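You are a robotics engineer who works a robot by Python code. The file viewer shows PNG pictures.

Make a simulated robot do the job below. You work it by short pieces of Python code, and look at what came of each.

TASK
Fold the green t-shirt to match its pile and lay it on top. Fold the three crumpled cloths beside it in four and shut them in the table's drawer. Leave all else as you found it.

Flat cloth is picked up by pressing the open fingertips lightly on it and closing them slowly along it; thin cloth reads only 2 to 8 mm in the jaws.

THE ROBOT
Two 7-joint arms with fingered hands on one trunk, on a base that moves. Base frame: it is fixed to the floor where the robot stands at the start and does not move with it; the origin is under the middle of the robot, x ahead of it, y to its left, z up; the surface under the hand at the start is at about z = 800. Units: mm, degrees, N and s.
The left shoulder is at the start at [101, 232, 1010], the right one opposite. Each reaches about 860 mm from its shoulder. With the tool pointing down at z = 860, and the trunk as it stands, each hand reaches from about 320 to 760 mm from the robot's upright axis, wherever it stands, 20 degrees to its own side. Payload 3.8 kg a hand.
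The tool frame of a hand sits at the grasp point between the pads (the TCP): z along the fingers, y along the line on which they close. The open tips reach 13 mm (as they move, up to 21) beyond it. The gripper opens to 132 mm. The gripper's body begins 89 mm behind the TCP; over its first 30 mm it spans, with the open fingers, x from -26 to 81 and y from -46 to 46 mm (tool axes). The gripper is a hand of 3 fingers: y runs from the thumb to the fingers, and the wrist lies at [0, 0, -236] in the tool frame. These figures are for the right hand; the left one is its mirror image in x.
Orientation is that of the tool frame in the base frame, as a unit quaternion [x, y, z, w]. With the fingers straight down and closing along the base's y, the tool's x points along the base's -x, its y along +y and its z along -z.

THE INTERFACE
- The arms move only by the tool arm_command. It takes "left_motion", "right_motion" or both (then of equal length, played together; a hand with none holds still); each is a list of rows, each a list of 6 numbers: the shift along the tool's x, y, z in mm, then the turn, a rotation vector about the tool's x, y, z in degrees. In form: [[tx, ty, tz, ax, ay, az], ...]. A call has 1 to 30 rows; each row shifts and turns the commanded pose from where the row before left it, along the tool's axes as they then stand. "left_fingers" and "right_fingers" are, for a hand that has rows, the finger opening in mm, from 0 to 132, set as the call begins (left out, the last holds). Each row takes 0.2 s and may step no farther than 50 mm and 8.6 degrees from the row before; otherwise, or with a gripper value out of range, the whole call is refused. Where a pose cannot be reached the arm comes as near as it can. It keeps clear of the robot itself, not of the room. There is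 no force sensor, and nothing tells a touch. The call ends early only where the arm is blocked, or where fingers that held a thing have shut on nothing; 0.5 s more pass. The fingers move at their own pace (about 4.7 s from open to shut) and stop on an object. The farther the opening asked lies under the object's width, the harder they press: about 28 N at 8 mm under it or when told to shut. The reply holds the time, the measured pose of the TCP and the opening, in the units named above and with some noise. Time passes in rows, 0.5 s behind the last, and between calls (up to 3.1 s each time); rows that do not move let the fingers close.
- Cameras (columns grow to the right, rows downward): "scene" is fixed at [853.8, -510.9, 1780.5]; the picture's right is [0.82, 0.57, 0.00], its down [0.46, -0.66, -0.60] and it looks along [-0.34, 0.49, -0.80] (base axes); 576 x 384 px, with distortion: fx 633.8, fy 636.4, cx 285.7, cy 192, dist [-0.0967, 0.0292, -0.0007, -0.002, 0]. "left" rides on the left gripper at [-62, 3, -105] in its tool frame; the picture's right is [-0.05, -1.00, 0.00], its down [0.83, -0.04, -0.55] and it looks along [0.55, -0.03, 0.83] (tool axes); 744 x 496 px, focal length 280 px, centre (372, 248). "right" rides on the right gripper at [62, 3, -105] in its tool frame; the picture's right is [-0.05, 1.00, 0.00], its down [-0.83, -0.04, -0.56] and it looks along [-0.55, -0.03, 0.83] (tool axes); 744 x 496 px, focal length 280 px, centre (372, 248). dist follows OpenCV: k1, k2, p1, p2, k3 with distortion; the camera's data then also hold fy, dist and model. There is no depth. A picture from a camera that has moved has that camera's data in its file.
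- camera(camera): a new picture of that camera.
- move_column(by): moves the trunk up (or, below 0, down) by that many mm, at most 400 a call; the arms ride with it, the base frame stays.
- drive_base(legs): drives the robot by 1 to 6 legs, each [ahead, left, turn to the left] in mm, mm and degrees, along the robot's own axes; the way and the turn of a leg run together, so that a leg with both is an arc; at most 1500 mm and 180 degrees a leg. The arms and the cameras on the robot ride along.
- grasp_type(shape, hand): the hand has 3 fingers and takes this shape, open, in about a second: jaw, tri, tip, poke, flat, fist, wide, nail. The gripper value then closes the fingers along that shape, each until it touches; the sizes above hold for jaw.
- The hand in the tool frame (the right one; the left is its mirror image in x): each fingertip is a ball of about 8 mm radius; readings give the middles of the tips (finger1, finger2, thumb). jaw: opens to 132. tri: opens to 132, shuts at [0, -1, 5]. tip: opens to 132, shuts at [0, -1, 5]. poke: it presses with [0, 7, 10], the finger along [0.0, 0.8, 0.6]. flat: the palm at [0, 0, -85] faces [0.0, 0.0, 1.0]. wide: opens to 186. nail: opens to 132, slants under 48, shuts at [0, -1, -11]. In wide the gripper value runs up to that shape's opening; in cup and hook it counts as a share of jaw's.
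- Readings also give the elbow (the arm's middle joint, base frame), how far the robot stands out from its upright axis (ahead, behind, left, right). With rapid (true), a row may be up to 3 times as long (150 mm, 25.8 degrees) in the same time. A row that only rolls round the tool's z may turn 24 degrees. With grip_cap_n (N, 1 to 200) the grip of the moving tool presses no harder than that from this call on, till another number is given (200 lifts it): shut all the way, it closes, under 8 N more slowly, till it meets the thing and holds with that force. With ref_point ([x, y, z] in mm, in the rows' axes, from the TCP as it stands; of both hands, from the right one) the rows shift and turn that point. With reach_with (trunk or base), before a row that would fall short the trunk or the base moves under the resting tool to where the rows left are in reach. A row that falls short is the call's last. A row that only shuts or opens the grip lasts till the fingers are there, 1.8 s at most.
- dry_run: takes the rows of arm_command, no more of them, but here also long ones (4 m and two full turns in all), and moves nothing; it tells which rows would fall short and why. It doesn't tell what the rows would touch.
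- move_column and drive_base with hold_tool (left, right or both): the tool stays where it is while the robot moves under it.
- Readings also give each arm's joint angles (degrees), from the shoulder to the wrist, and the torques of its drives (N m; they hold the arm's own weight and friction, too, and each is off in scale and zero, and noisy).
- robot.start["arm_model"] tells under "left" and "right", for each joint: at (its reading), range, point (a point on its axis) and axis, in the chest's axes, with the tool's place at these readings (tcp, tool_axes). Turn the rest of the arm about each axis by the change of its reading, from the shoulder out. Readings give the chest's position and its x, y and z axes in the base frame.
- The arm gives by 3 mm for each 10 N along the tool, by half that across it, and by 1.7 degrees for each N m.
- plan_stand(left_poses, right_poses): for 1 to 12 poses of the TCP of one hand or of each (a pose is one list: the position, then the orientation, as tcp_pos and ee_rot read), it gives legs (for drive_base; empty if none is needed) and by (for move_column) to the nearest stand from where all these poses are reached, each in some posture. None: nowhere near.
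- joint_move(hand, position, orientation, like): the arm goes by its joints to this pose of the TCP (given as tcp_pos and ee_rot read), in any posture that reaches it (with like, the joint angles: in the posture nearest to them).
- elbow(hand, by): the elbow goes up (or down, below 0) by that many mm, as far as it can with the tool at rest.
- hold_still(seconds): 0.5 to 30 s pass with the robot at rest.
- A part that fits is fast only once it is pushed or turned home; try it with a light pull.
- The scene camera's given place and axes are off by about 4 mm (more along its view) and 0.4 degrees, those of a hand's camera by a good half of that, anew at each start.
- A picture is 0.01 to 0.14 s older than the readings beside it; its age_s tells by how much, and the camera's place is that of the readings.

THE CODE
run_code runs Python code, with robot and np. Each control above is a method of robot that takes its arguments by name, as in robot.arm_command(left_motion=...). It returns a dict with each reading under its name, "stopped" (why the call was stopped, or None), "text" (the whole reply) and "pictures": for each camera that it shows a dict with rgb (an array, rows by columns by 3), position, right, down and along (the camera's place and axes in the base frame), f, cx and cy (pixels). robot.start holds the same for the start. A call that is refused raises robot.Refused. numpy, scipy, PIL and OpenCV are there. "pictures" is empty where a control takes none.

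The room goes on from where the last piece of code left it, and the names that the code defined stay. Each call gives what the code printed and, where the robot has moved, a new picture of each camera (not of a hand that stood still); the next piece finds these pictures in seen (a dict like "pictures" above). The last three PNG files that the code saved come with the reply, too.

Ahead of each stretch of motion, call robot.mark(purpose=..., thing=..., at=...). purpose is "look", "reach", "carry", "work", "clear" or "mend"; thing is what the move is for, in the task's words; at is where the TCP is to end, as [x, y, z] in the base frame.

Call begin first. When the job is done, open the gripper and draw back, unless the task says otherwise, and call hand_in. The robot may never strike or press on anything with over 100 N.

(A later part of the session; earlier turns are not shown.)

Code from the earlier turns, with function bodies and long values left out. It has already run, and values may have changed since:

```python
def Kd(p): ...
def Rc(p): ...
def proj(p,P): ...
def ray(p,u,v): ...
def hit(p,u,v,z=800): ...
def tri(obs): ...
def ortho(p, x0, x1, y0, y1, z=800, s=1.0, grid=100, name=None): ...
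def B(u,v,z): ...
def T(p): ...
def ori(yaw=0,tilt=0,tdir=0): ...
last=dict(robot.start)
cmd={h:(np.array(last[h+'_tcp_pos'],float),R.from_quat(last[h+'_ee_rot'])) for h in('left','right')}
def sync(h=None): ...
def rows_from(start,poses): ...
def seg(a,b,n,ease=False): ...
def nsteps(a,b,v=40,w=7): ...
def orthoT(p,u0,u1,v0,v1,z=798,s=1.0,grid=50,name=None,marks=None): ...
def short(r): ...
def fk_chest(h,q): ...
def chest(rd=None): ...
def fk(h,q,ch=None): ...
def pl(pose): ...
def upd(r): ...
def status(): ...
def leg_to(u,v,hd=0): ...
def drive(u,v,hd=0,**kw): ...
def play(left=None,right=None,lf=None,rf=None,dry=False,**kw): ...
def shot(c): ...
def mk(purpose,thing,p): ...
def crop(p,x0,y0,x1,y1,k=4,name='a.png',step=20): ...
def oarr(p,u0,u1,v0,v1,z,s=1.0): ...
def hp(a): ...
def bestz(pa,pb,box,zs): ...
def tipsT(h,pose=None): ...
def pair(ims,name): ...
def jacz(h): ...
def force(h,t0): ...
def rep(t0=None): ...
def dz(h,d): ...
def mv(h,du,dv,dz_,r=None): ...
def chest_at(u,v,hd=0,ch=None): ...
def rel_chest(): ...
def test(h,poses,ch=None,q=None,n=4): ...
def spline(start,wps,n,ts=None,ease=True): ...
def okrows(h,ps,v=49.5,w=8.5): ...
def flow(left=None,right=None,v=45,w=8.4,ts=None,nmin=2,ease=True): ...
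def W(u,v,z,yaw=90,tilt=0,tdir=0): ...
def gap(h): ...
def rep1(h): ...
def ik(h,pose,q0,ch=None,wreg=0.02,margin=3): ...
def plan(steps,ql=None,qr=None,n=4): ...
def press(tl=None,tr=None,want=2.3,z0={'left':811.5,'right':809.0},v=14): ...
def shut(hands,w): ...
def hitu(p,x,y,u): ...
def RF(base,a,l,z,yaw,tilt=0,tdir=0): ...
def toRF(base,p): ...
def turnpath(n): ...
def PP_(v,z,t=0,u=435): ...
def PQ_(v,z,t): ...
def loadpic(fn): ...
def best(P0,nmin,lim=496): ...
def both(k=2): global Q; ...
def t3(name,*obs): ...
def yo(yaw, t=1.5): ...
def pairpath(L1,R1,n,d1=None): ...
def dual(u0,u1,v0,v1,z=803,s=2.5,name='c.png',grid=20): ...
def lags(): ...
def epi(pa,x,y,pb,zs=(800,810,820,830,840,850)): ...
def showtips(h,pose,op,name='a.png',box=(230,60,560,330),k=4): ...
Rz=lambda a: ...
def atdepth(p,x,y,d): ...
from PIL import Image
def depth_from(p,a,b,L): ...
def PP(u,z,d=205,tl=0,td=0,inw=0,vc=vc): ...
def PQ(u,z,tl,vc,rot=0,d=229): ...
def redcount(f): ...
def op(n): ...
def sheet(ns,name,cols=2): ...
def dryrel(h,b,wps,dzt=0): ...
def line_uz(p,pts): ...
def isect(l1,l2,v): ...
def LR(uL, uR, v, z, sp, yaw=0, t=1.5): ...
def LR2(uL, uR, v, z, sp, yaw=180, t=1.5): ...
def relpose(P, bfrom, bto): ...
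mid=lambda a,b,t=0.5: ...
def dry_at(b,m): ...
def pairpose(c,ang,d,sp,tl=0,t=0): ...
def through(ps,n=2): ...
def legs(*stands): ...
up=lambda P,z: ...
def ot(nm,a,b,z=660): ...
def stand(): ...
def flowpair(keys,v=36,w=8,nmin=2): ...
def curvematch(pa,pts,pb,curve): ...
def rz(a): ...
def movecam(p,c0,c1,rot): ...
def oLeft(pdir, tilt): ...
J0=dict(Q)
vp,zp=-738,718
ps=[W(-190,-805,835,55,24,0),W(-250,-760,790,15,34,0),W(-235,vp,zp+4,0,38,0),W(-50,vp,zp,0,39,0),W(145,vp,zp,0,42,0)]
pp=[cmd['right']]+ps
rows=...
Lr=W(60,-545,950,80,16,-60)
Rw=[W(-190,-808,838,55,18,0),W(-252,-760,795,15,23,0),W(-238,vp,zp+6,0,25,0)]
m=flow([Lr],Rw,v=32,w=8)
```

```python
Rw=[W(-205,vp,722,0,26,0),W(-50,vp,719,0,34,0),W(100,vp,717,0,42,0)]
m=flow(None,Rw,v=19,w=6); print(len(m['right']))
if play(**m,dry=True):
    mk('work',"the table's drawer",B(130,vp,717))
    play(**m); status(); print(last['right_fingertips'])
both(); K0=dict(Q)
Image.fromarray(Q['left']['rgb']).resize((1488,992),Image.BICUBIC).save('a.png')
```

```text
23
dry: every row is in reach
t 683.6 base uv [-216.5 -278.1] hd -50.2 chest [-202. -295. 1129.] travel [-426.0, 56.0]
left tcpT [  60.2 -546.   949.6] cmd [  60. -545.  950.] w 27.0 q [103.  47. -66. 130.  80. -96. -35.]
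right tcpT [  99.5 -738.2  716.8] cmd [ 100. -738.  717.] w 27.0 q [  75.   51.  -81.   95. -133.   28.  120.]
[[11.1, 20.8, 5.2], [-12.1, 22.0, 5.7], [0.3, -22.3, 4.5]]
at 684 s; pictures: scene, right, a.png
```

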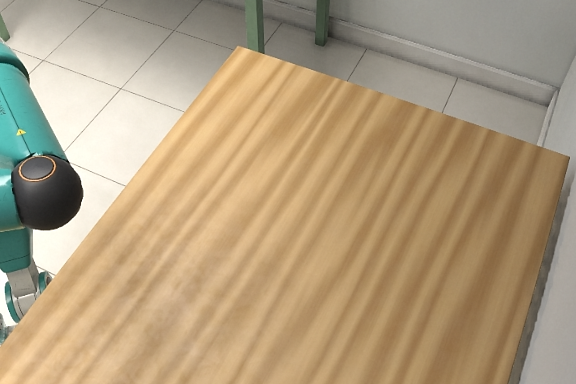

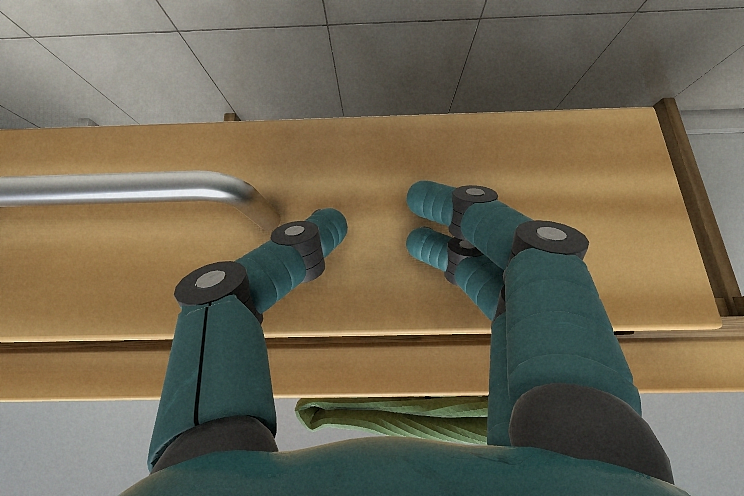

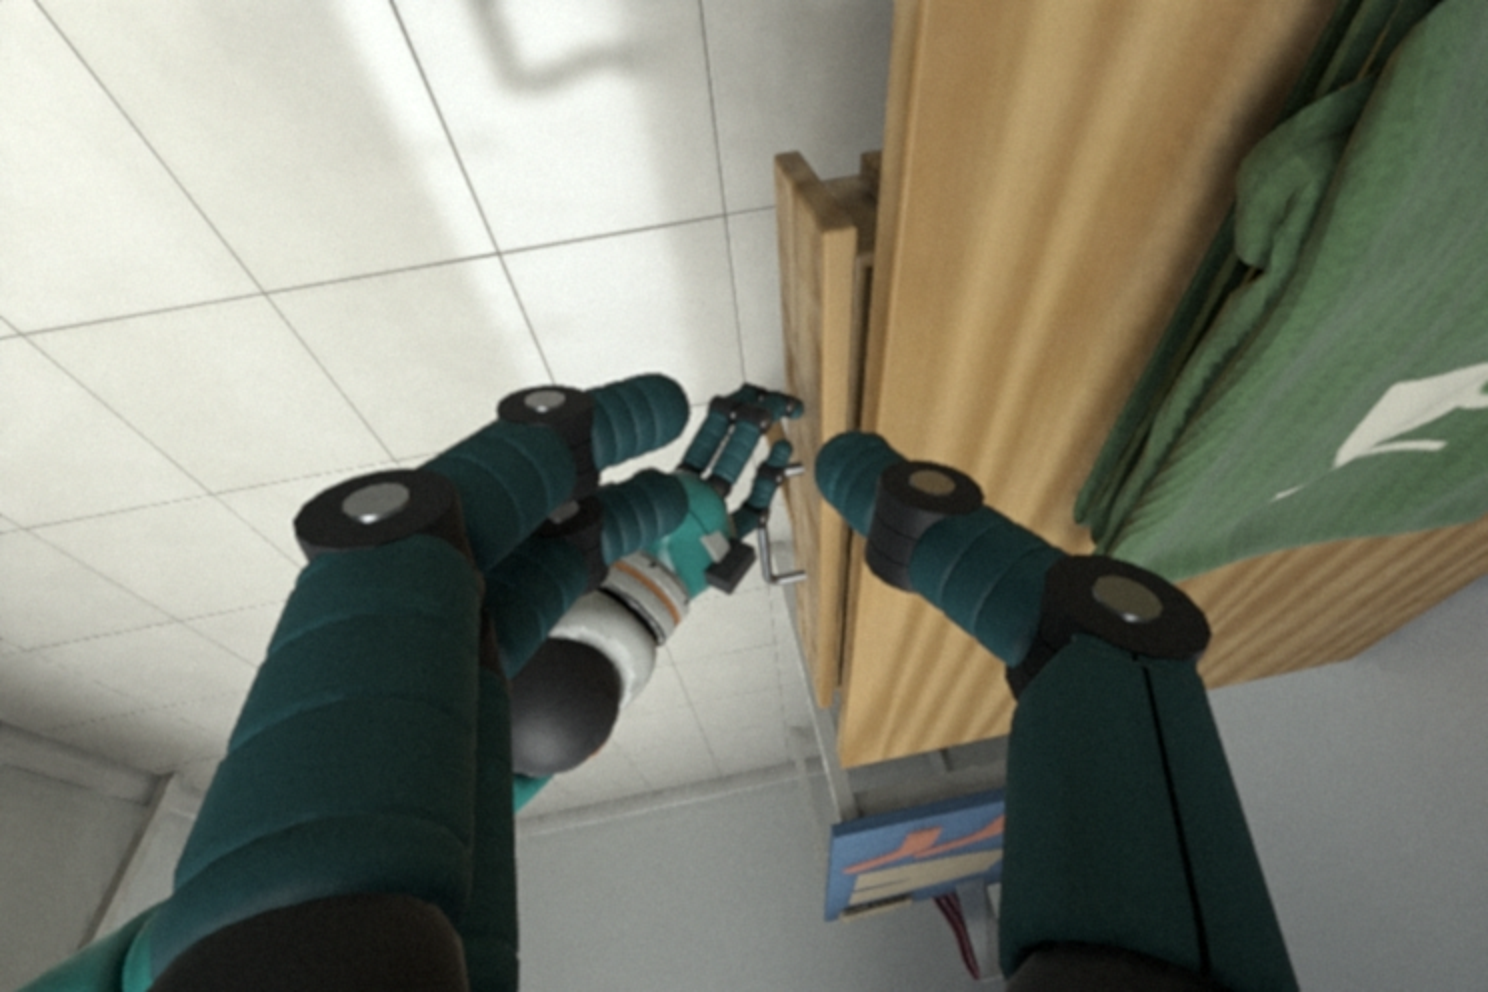

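```python
Lq,Rq=Q['left'],Q['right']
crop(Lq,370,55,470,155,k=9,name='a.png',step=5)
for n,x,y,z in[('fac out bottom',387.5,78.5,638),('fac in bottom',398.5,76,638),('rail front',431,77,638),('fac out top',411,115,762),('fac in top',427,113,762),('edge top',449,113,799),('edge bottom',438,113,768)]:
    print(n,np.round(T(hit(Lq,x,y,z)),1))
t3('rail',(Lq,431,77),(Rq,675,98)); t3('fac',(Lq,387.5,78.5),(Rq,654,107)); t3('fac top',(Lq,411,115),(Rq,723,325))
```

```text
fac out bottom [ 130.1 -579.4  638. ]
fac in bottom [ 144.7 -578.7  638. ]
rail front [ 188.2 -586.3  638. ]
fac out top [ 127.9 -578.2  762. ]
fac in top [ 144.1 -579.   762. ]
edge top [ 151.7 -566.5  799. ]
edge bottom [ 153.2 -578.3  768. ]
rail [ 155.6 -567.6  644.9] [[-22.9, -10.9], [-52.4, 46.2]]
fac [ 126.6 -576.3  642.7] [[-2.1, -1.2], [-6.1, 4.5]]
fac top [ 126.5 -576.6  762.8] [[-1.2, -1.1], [-4.1, 1.5]]
at 684 s; pictures: a.png
```

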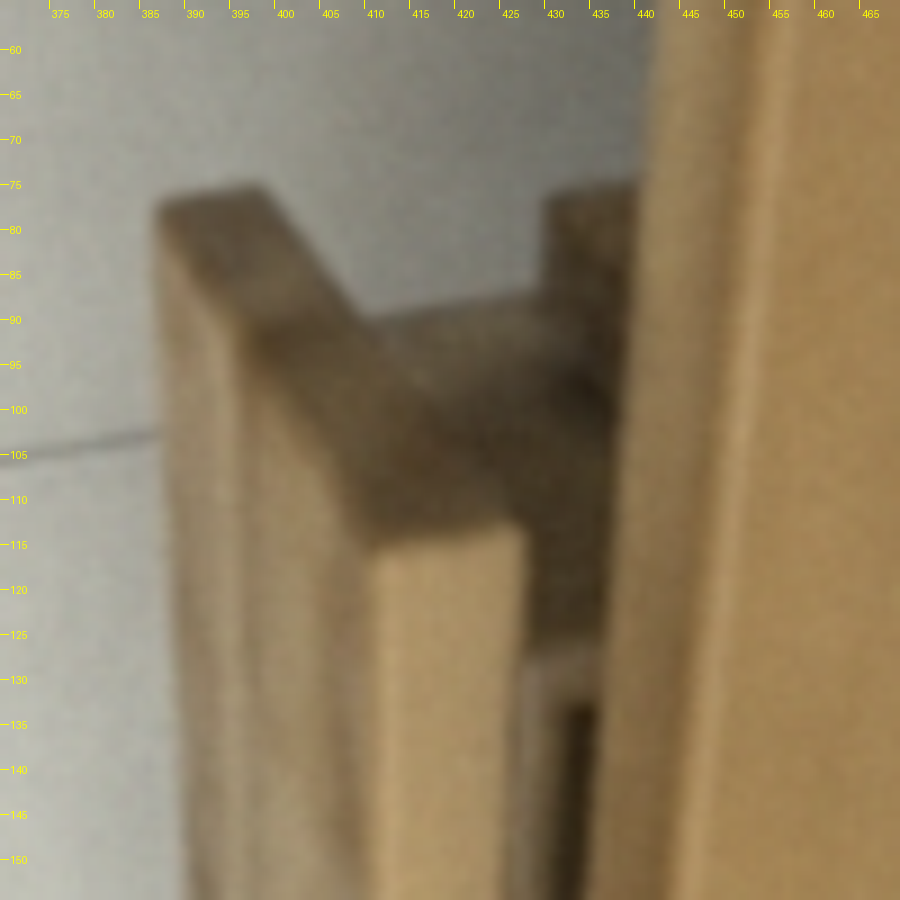

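```python
mk('work',"the table's drawer",B(140,vp,717))
def ulag(): return round(T(cmd['right'][0])[0]-T(np.array(last['right_tcp_pos']))[0],1)
r=play(right=seg(cmd['right'],W(135,vp,717,0,44,0),5,ease=True)); print(135,ulag(),last['right_fingertips'])
u=135
while ulag()<1.6 and u<146 and not r['stopped'] and last['right_fingertips'][1][1]<23.5:
    u+=3.5
    r=play(right=[W(u,vp,717,0,44,0)]); print(u,ulag(),last['right_fingertips'],last['right_joint torques'])
both(); K1_=dict(Q)
crop(Q['left'],370,55,470,155,k=9,name='a.png',step=5)
```

```text
135 6.7 [[11.1, 20.8, 5.2], [-11.3, 21.3, 5.0], [0.3, -22.3, 4.5]]
at 685 s; pictures: scene, right, a.png
```

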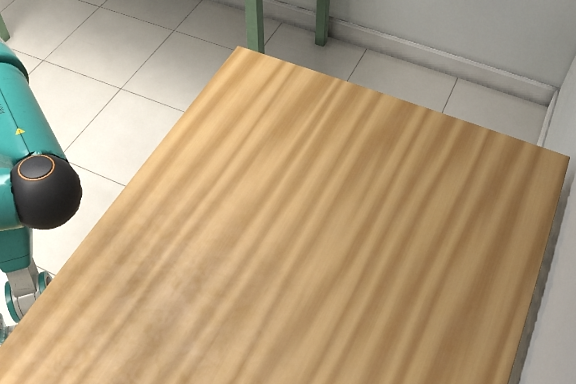

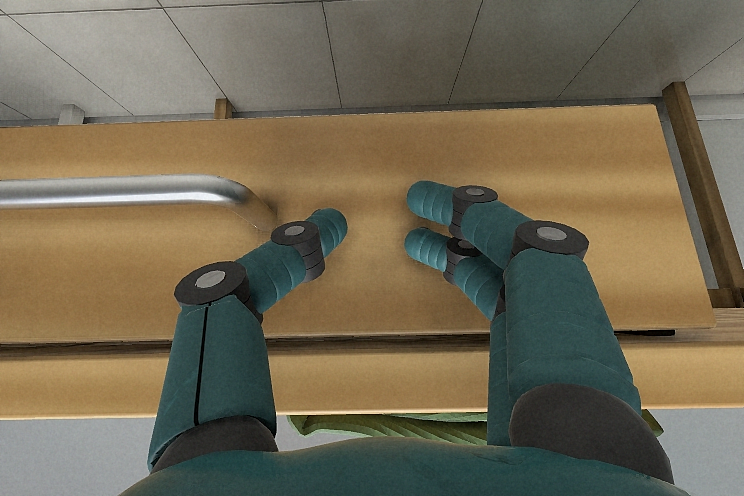

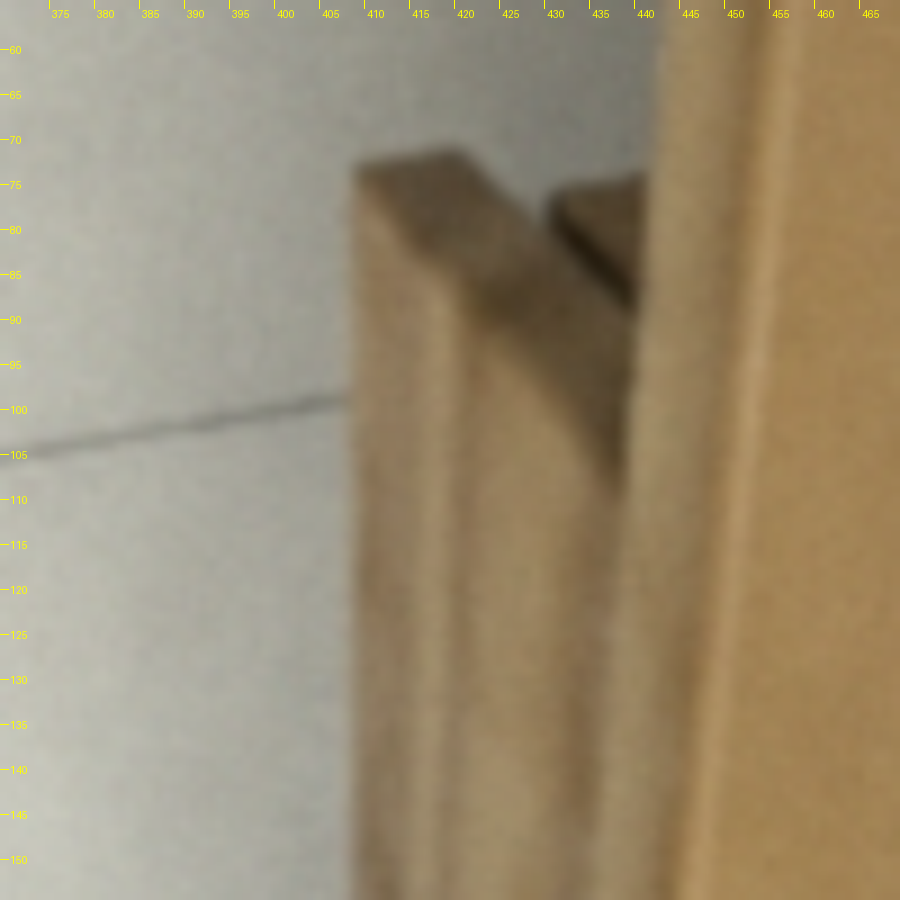

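```python
Rw=[W(70,vp,728,0,42,0),W(-40,-735,850,10,34,0)]
mk('clear',"the table's drawer",Rw[-1][0])
m=flow(None,Rw,v=28,w=7); print(len(m['right']))
if play(**m,dry=True):
    play(right=m['right'],left=[cmd['left']],lf=70,rf=70); status()
both(); K2_=dict(Q)
Image.fromarray(Q['left']['rgb']).resize((1488,992),Image.BICUBIC).save('a.png')
Image.fromarray(Q['right']['rgb']).resize((1488,992),Image.BICUBIC).save('b.png')
```

```text
11
dry: every row is in reach
t 687.8 base uv [-216.5 -278.1] hd -50.2 chest [-202. -295. 1129.] travel [-426.0, 56.0]
left tcpT [  60.5 -546.2  949.6] cmd [  60. -545.  950.] w 69.0 q [104.  47. -65. 130.  80. -96. -35.]
right tcpT [ -40.1 -735.3  849.3] cmd [ -40. -735.  850.] w 69.4 q [  88.   82.  -85.  128. -115.   38.  107.]
at 688 s; pictures: scene, right, left, a.png, b.png
```

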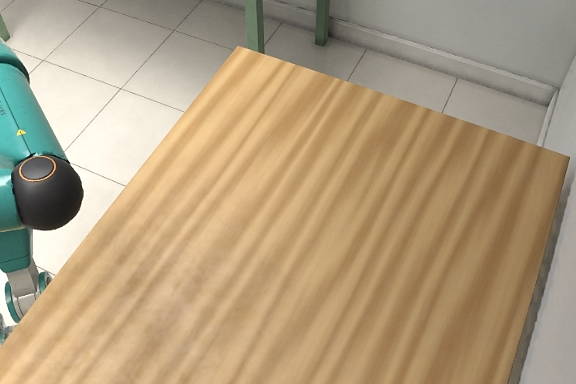

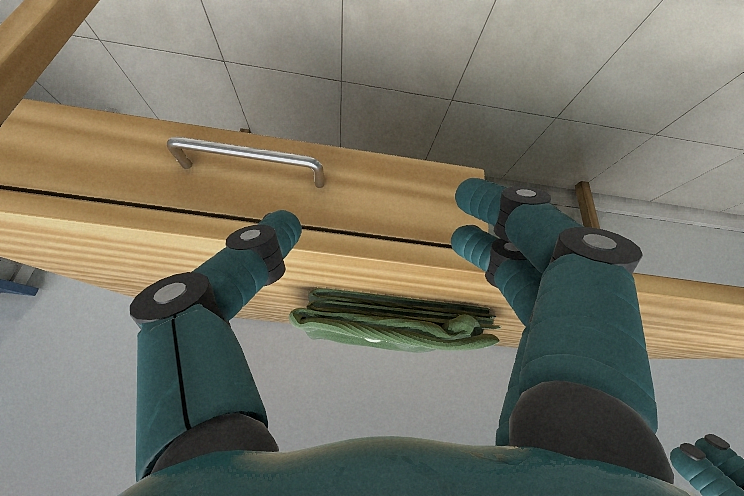

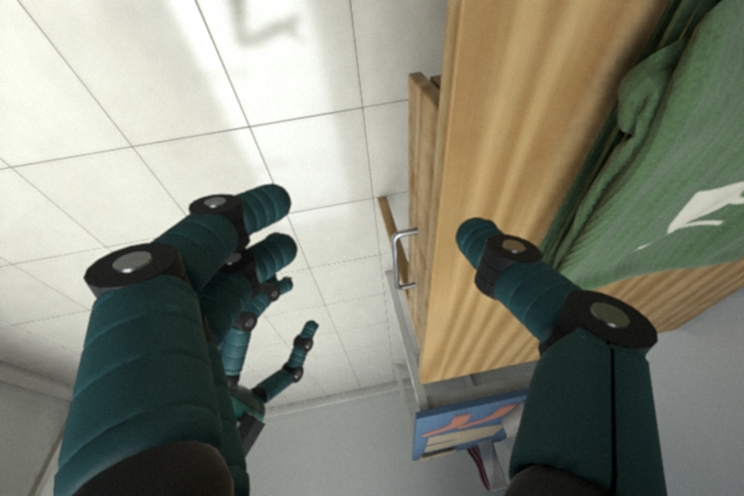

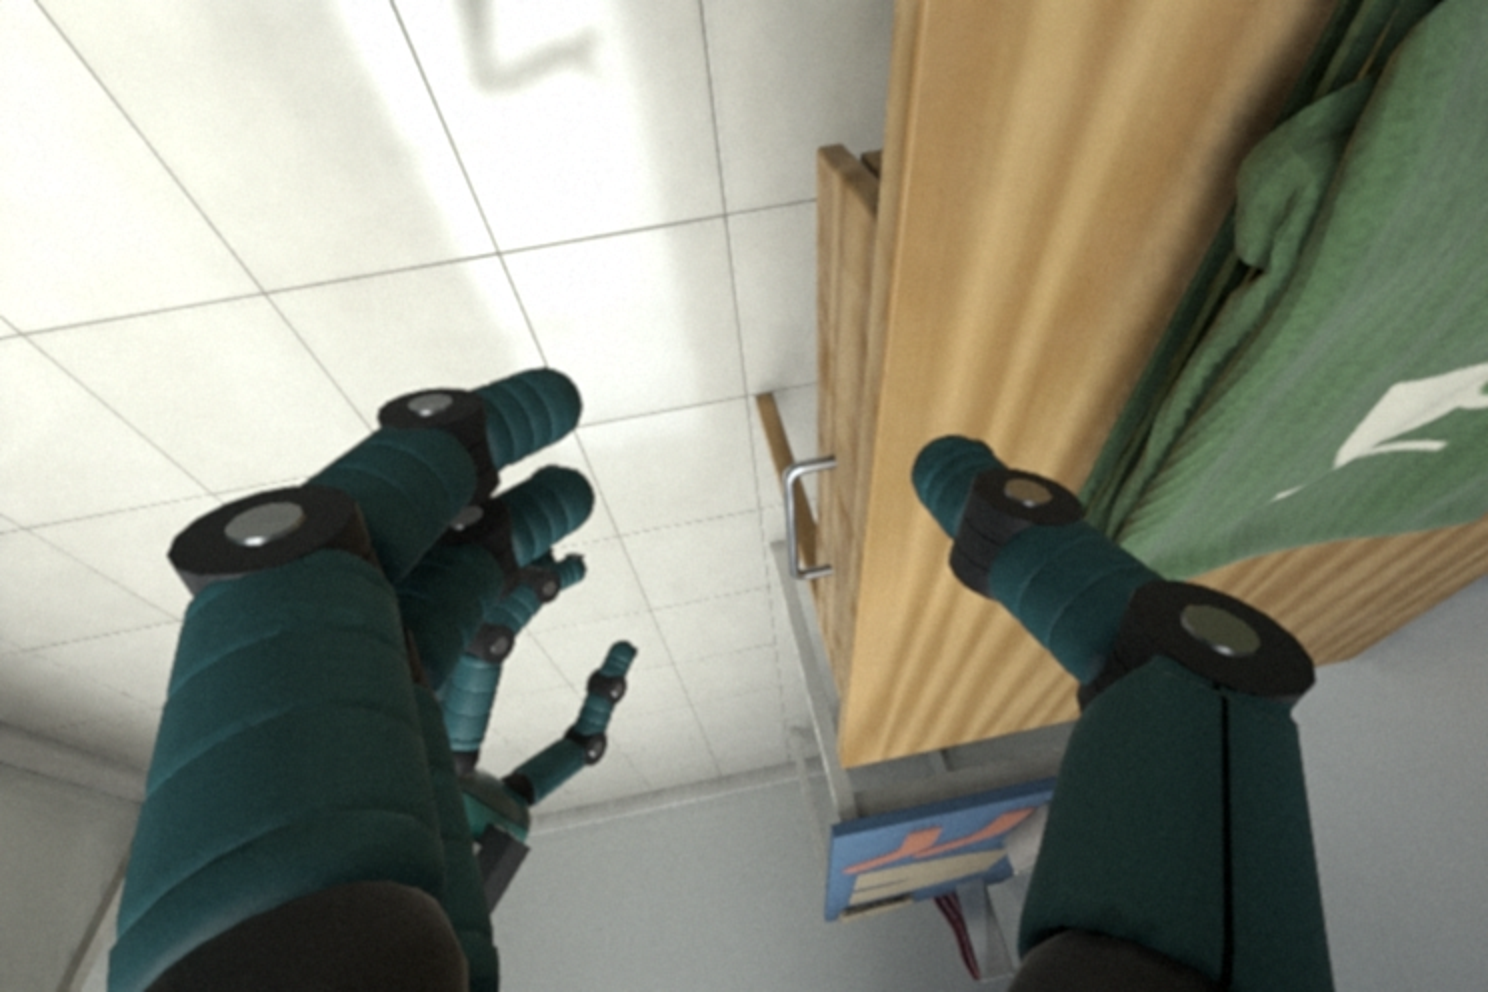

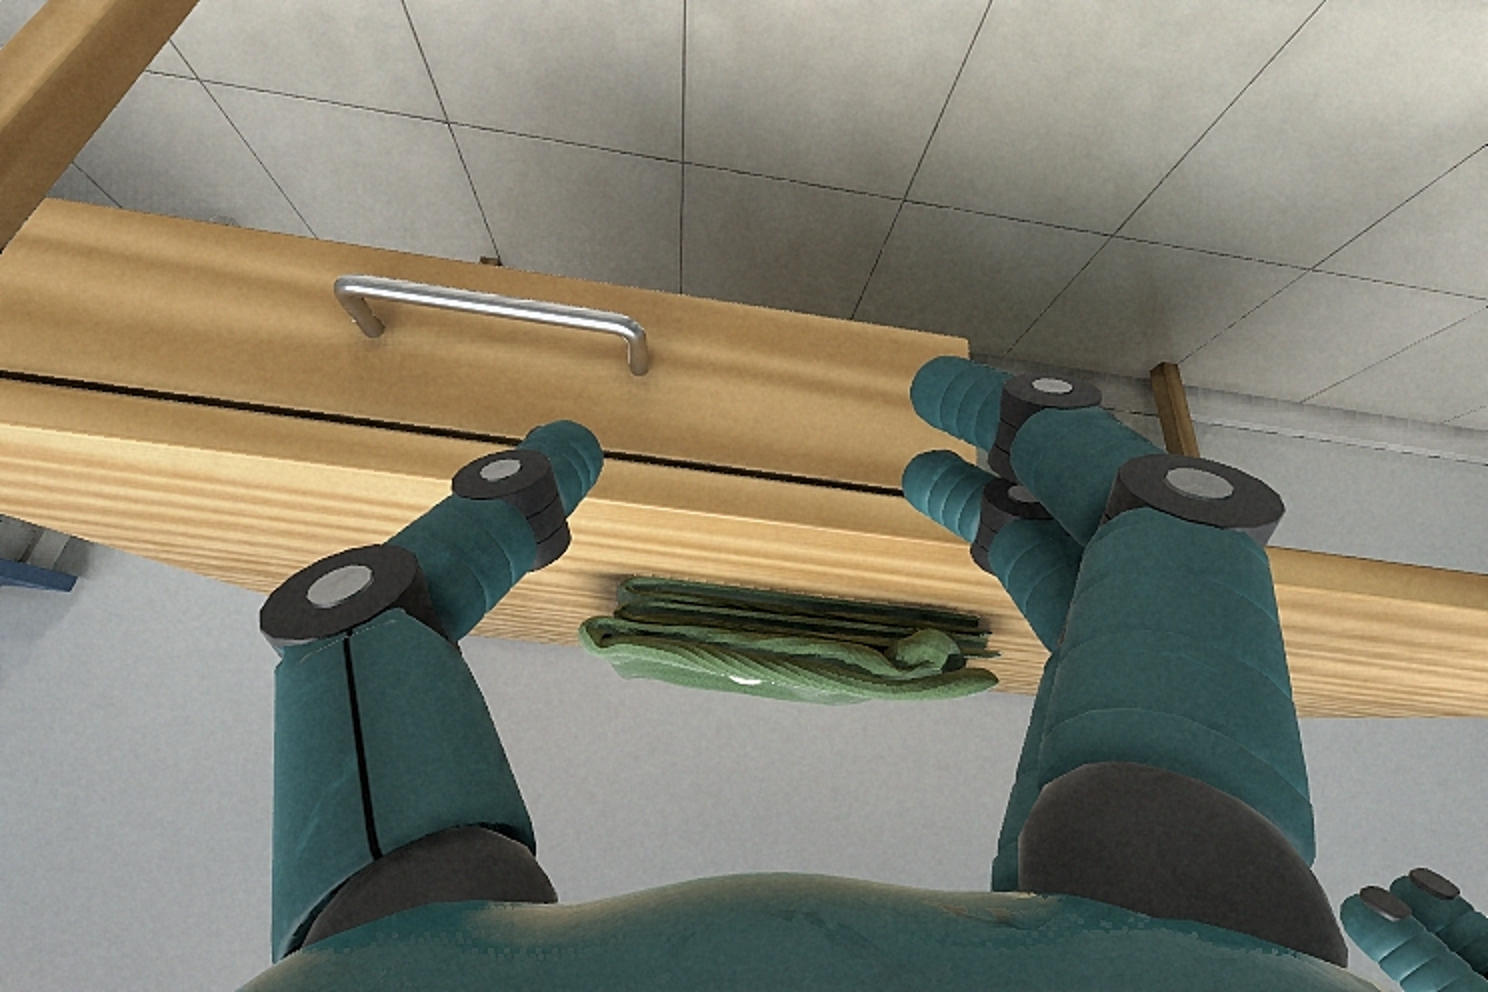

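```python
Lq,Rq=Q['left'],Q['right']
t3('panel corner',(Lq,409,73.5),(Rq,484,169))
t3('handle post 1',(Lq,417,230),(Rq,320,185)); t3('handle post 2',(Lq,415,285),(Rq,187,165))
print('table edge, left cam',[np.round(T(hit(Lq,x,y,799)),1) for x,y in((449,113),(423,382))])
print('table edge, right cam',[np.round(T(hit(Rq,x,y,799)),1) for x,y in((0,212),(200,238),(450,267))])
print('panel bottom, left cam',np.round(T(hit(Lq,409,73.5,642)),1),'same corner before the last push',np.round(T(hit(K0['left'],387.5,78.5,642)),1))
pair([crop(Rq,270,260,520,370,k=4,name=None)],'a.png')
crop(J0['right'],0,130,280,380,k=3,name='b.png')
```

```text
panel corner [ 155.5 -574.6  641.2] [[-1.8, -1.7], [-2.0, 1.4]]
handle post 1 [ 152.9 -794.   701.1] [[-1.0, -1.5], [-1.6, 1.8]]
handle post 2 [ 151.9 -957.1  697.3] [[-0.9, -2.0], [-2.7, 2.9]]
table edge, left cam [array([ 151.9, -566.5,  799. ]), array([  151.2, -1279.8,   799. ])]
table edge, right cam [array([  104.3, -1061.3,   799. ]), array([ 118.4, -893.8,  799. ]), array([ 129. , -636.4,  799. ])]
panel bottom, left cam [ 157.6 -576.7  642. ] same corner before the last push [ 129.3 -578.2  642. ]
at 688 s; pictures: a.png, b.png
```

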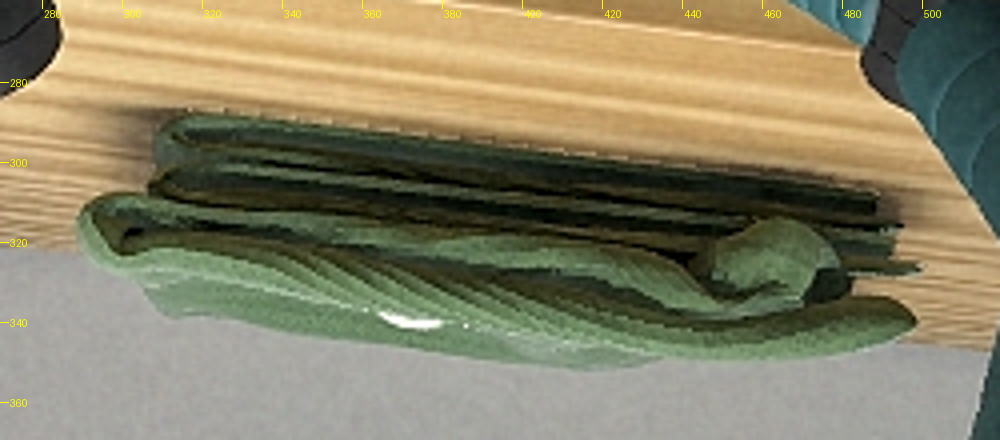

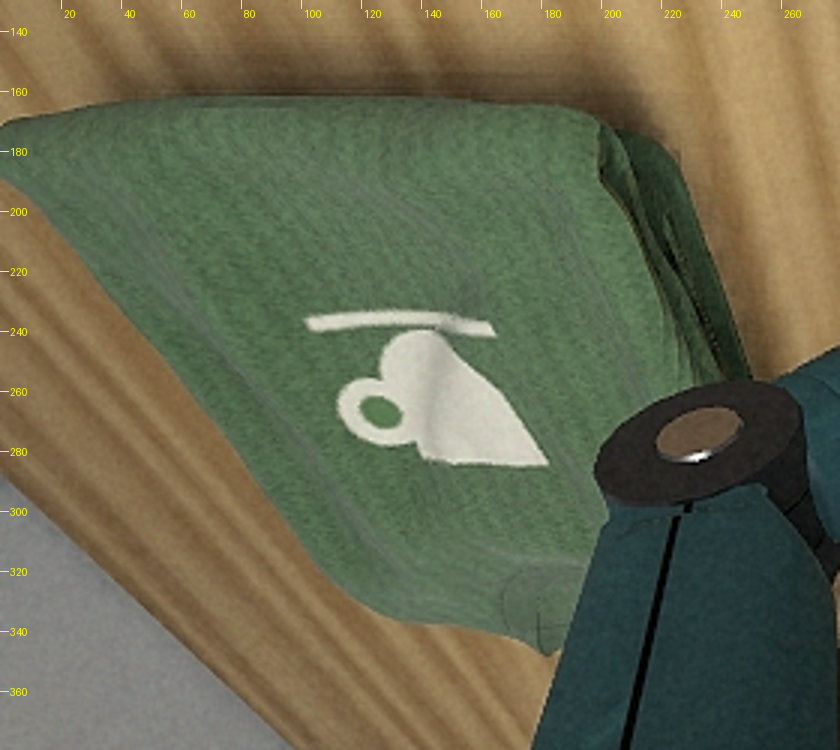

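Request:
hand_in()

```text
Handed in.
```

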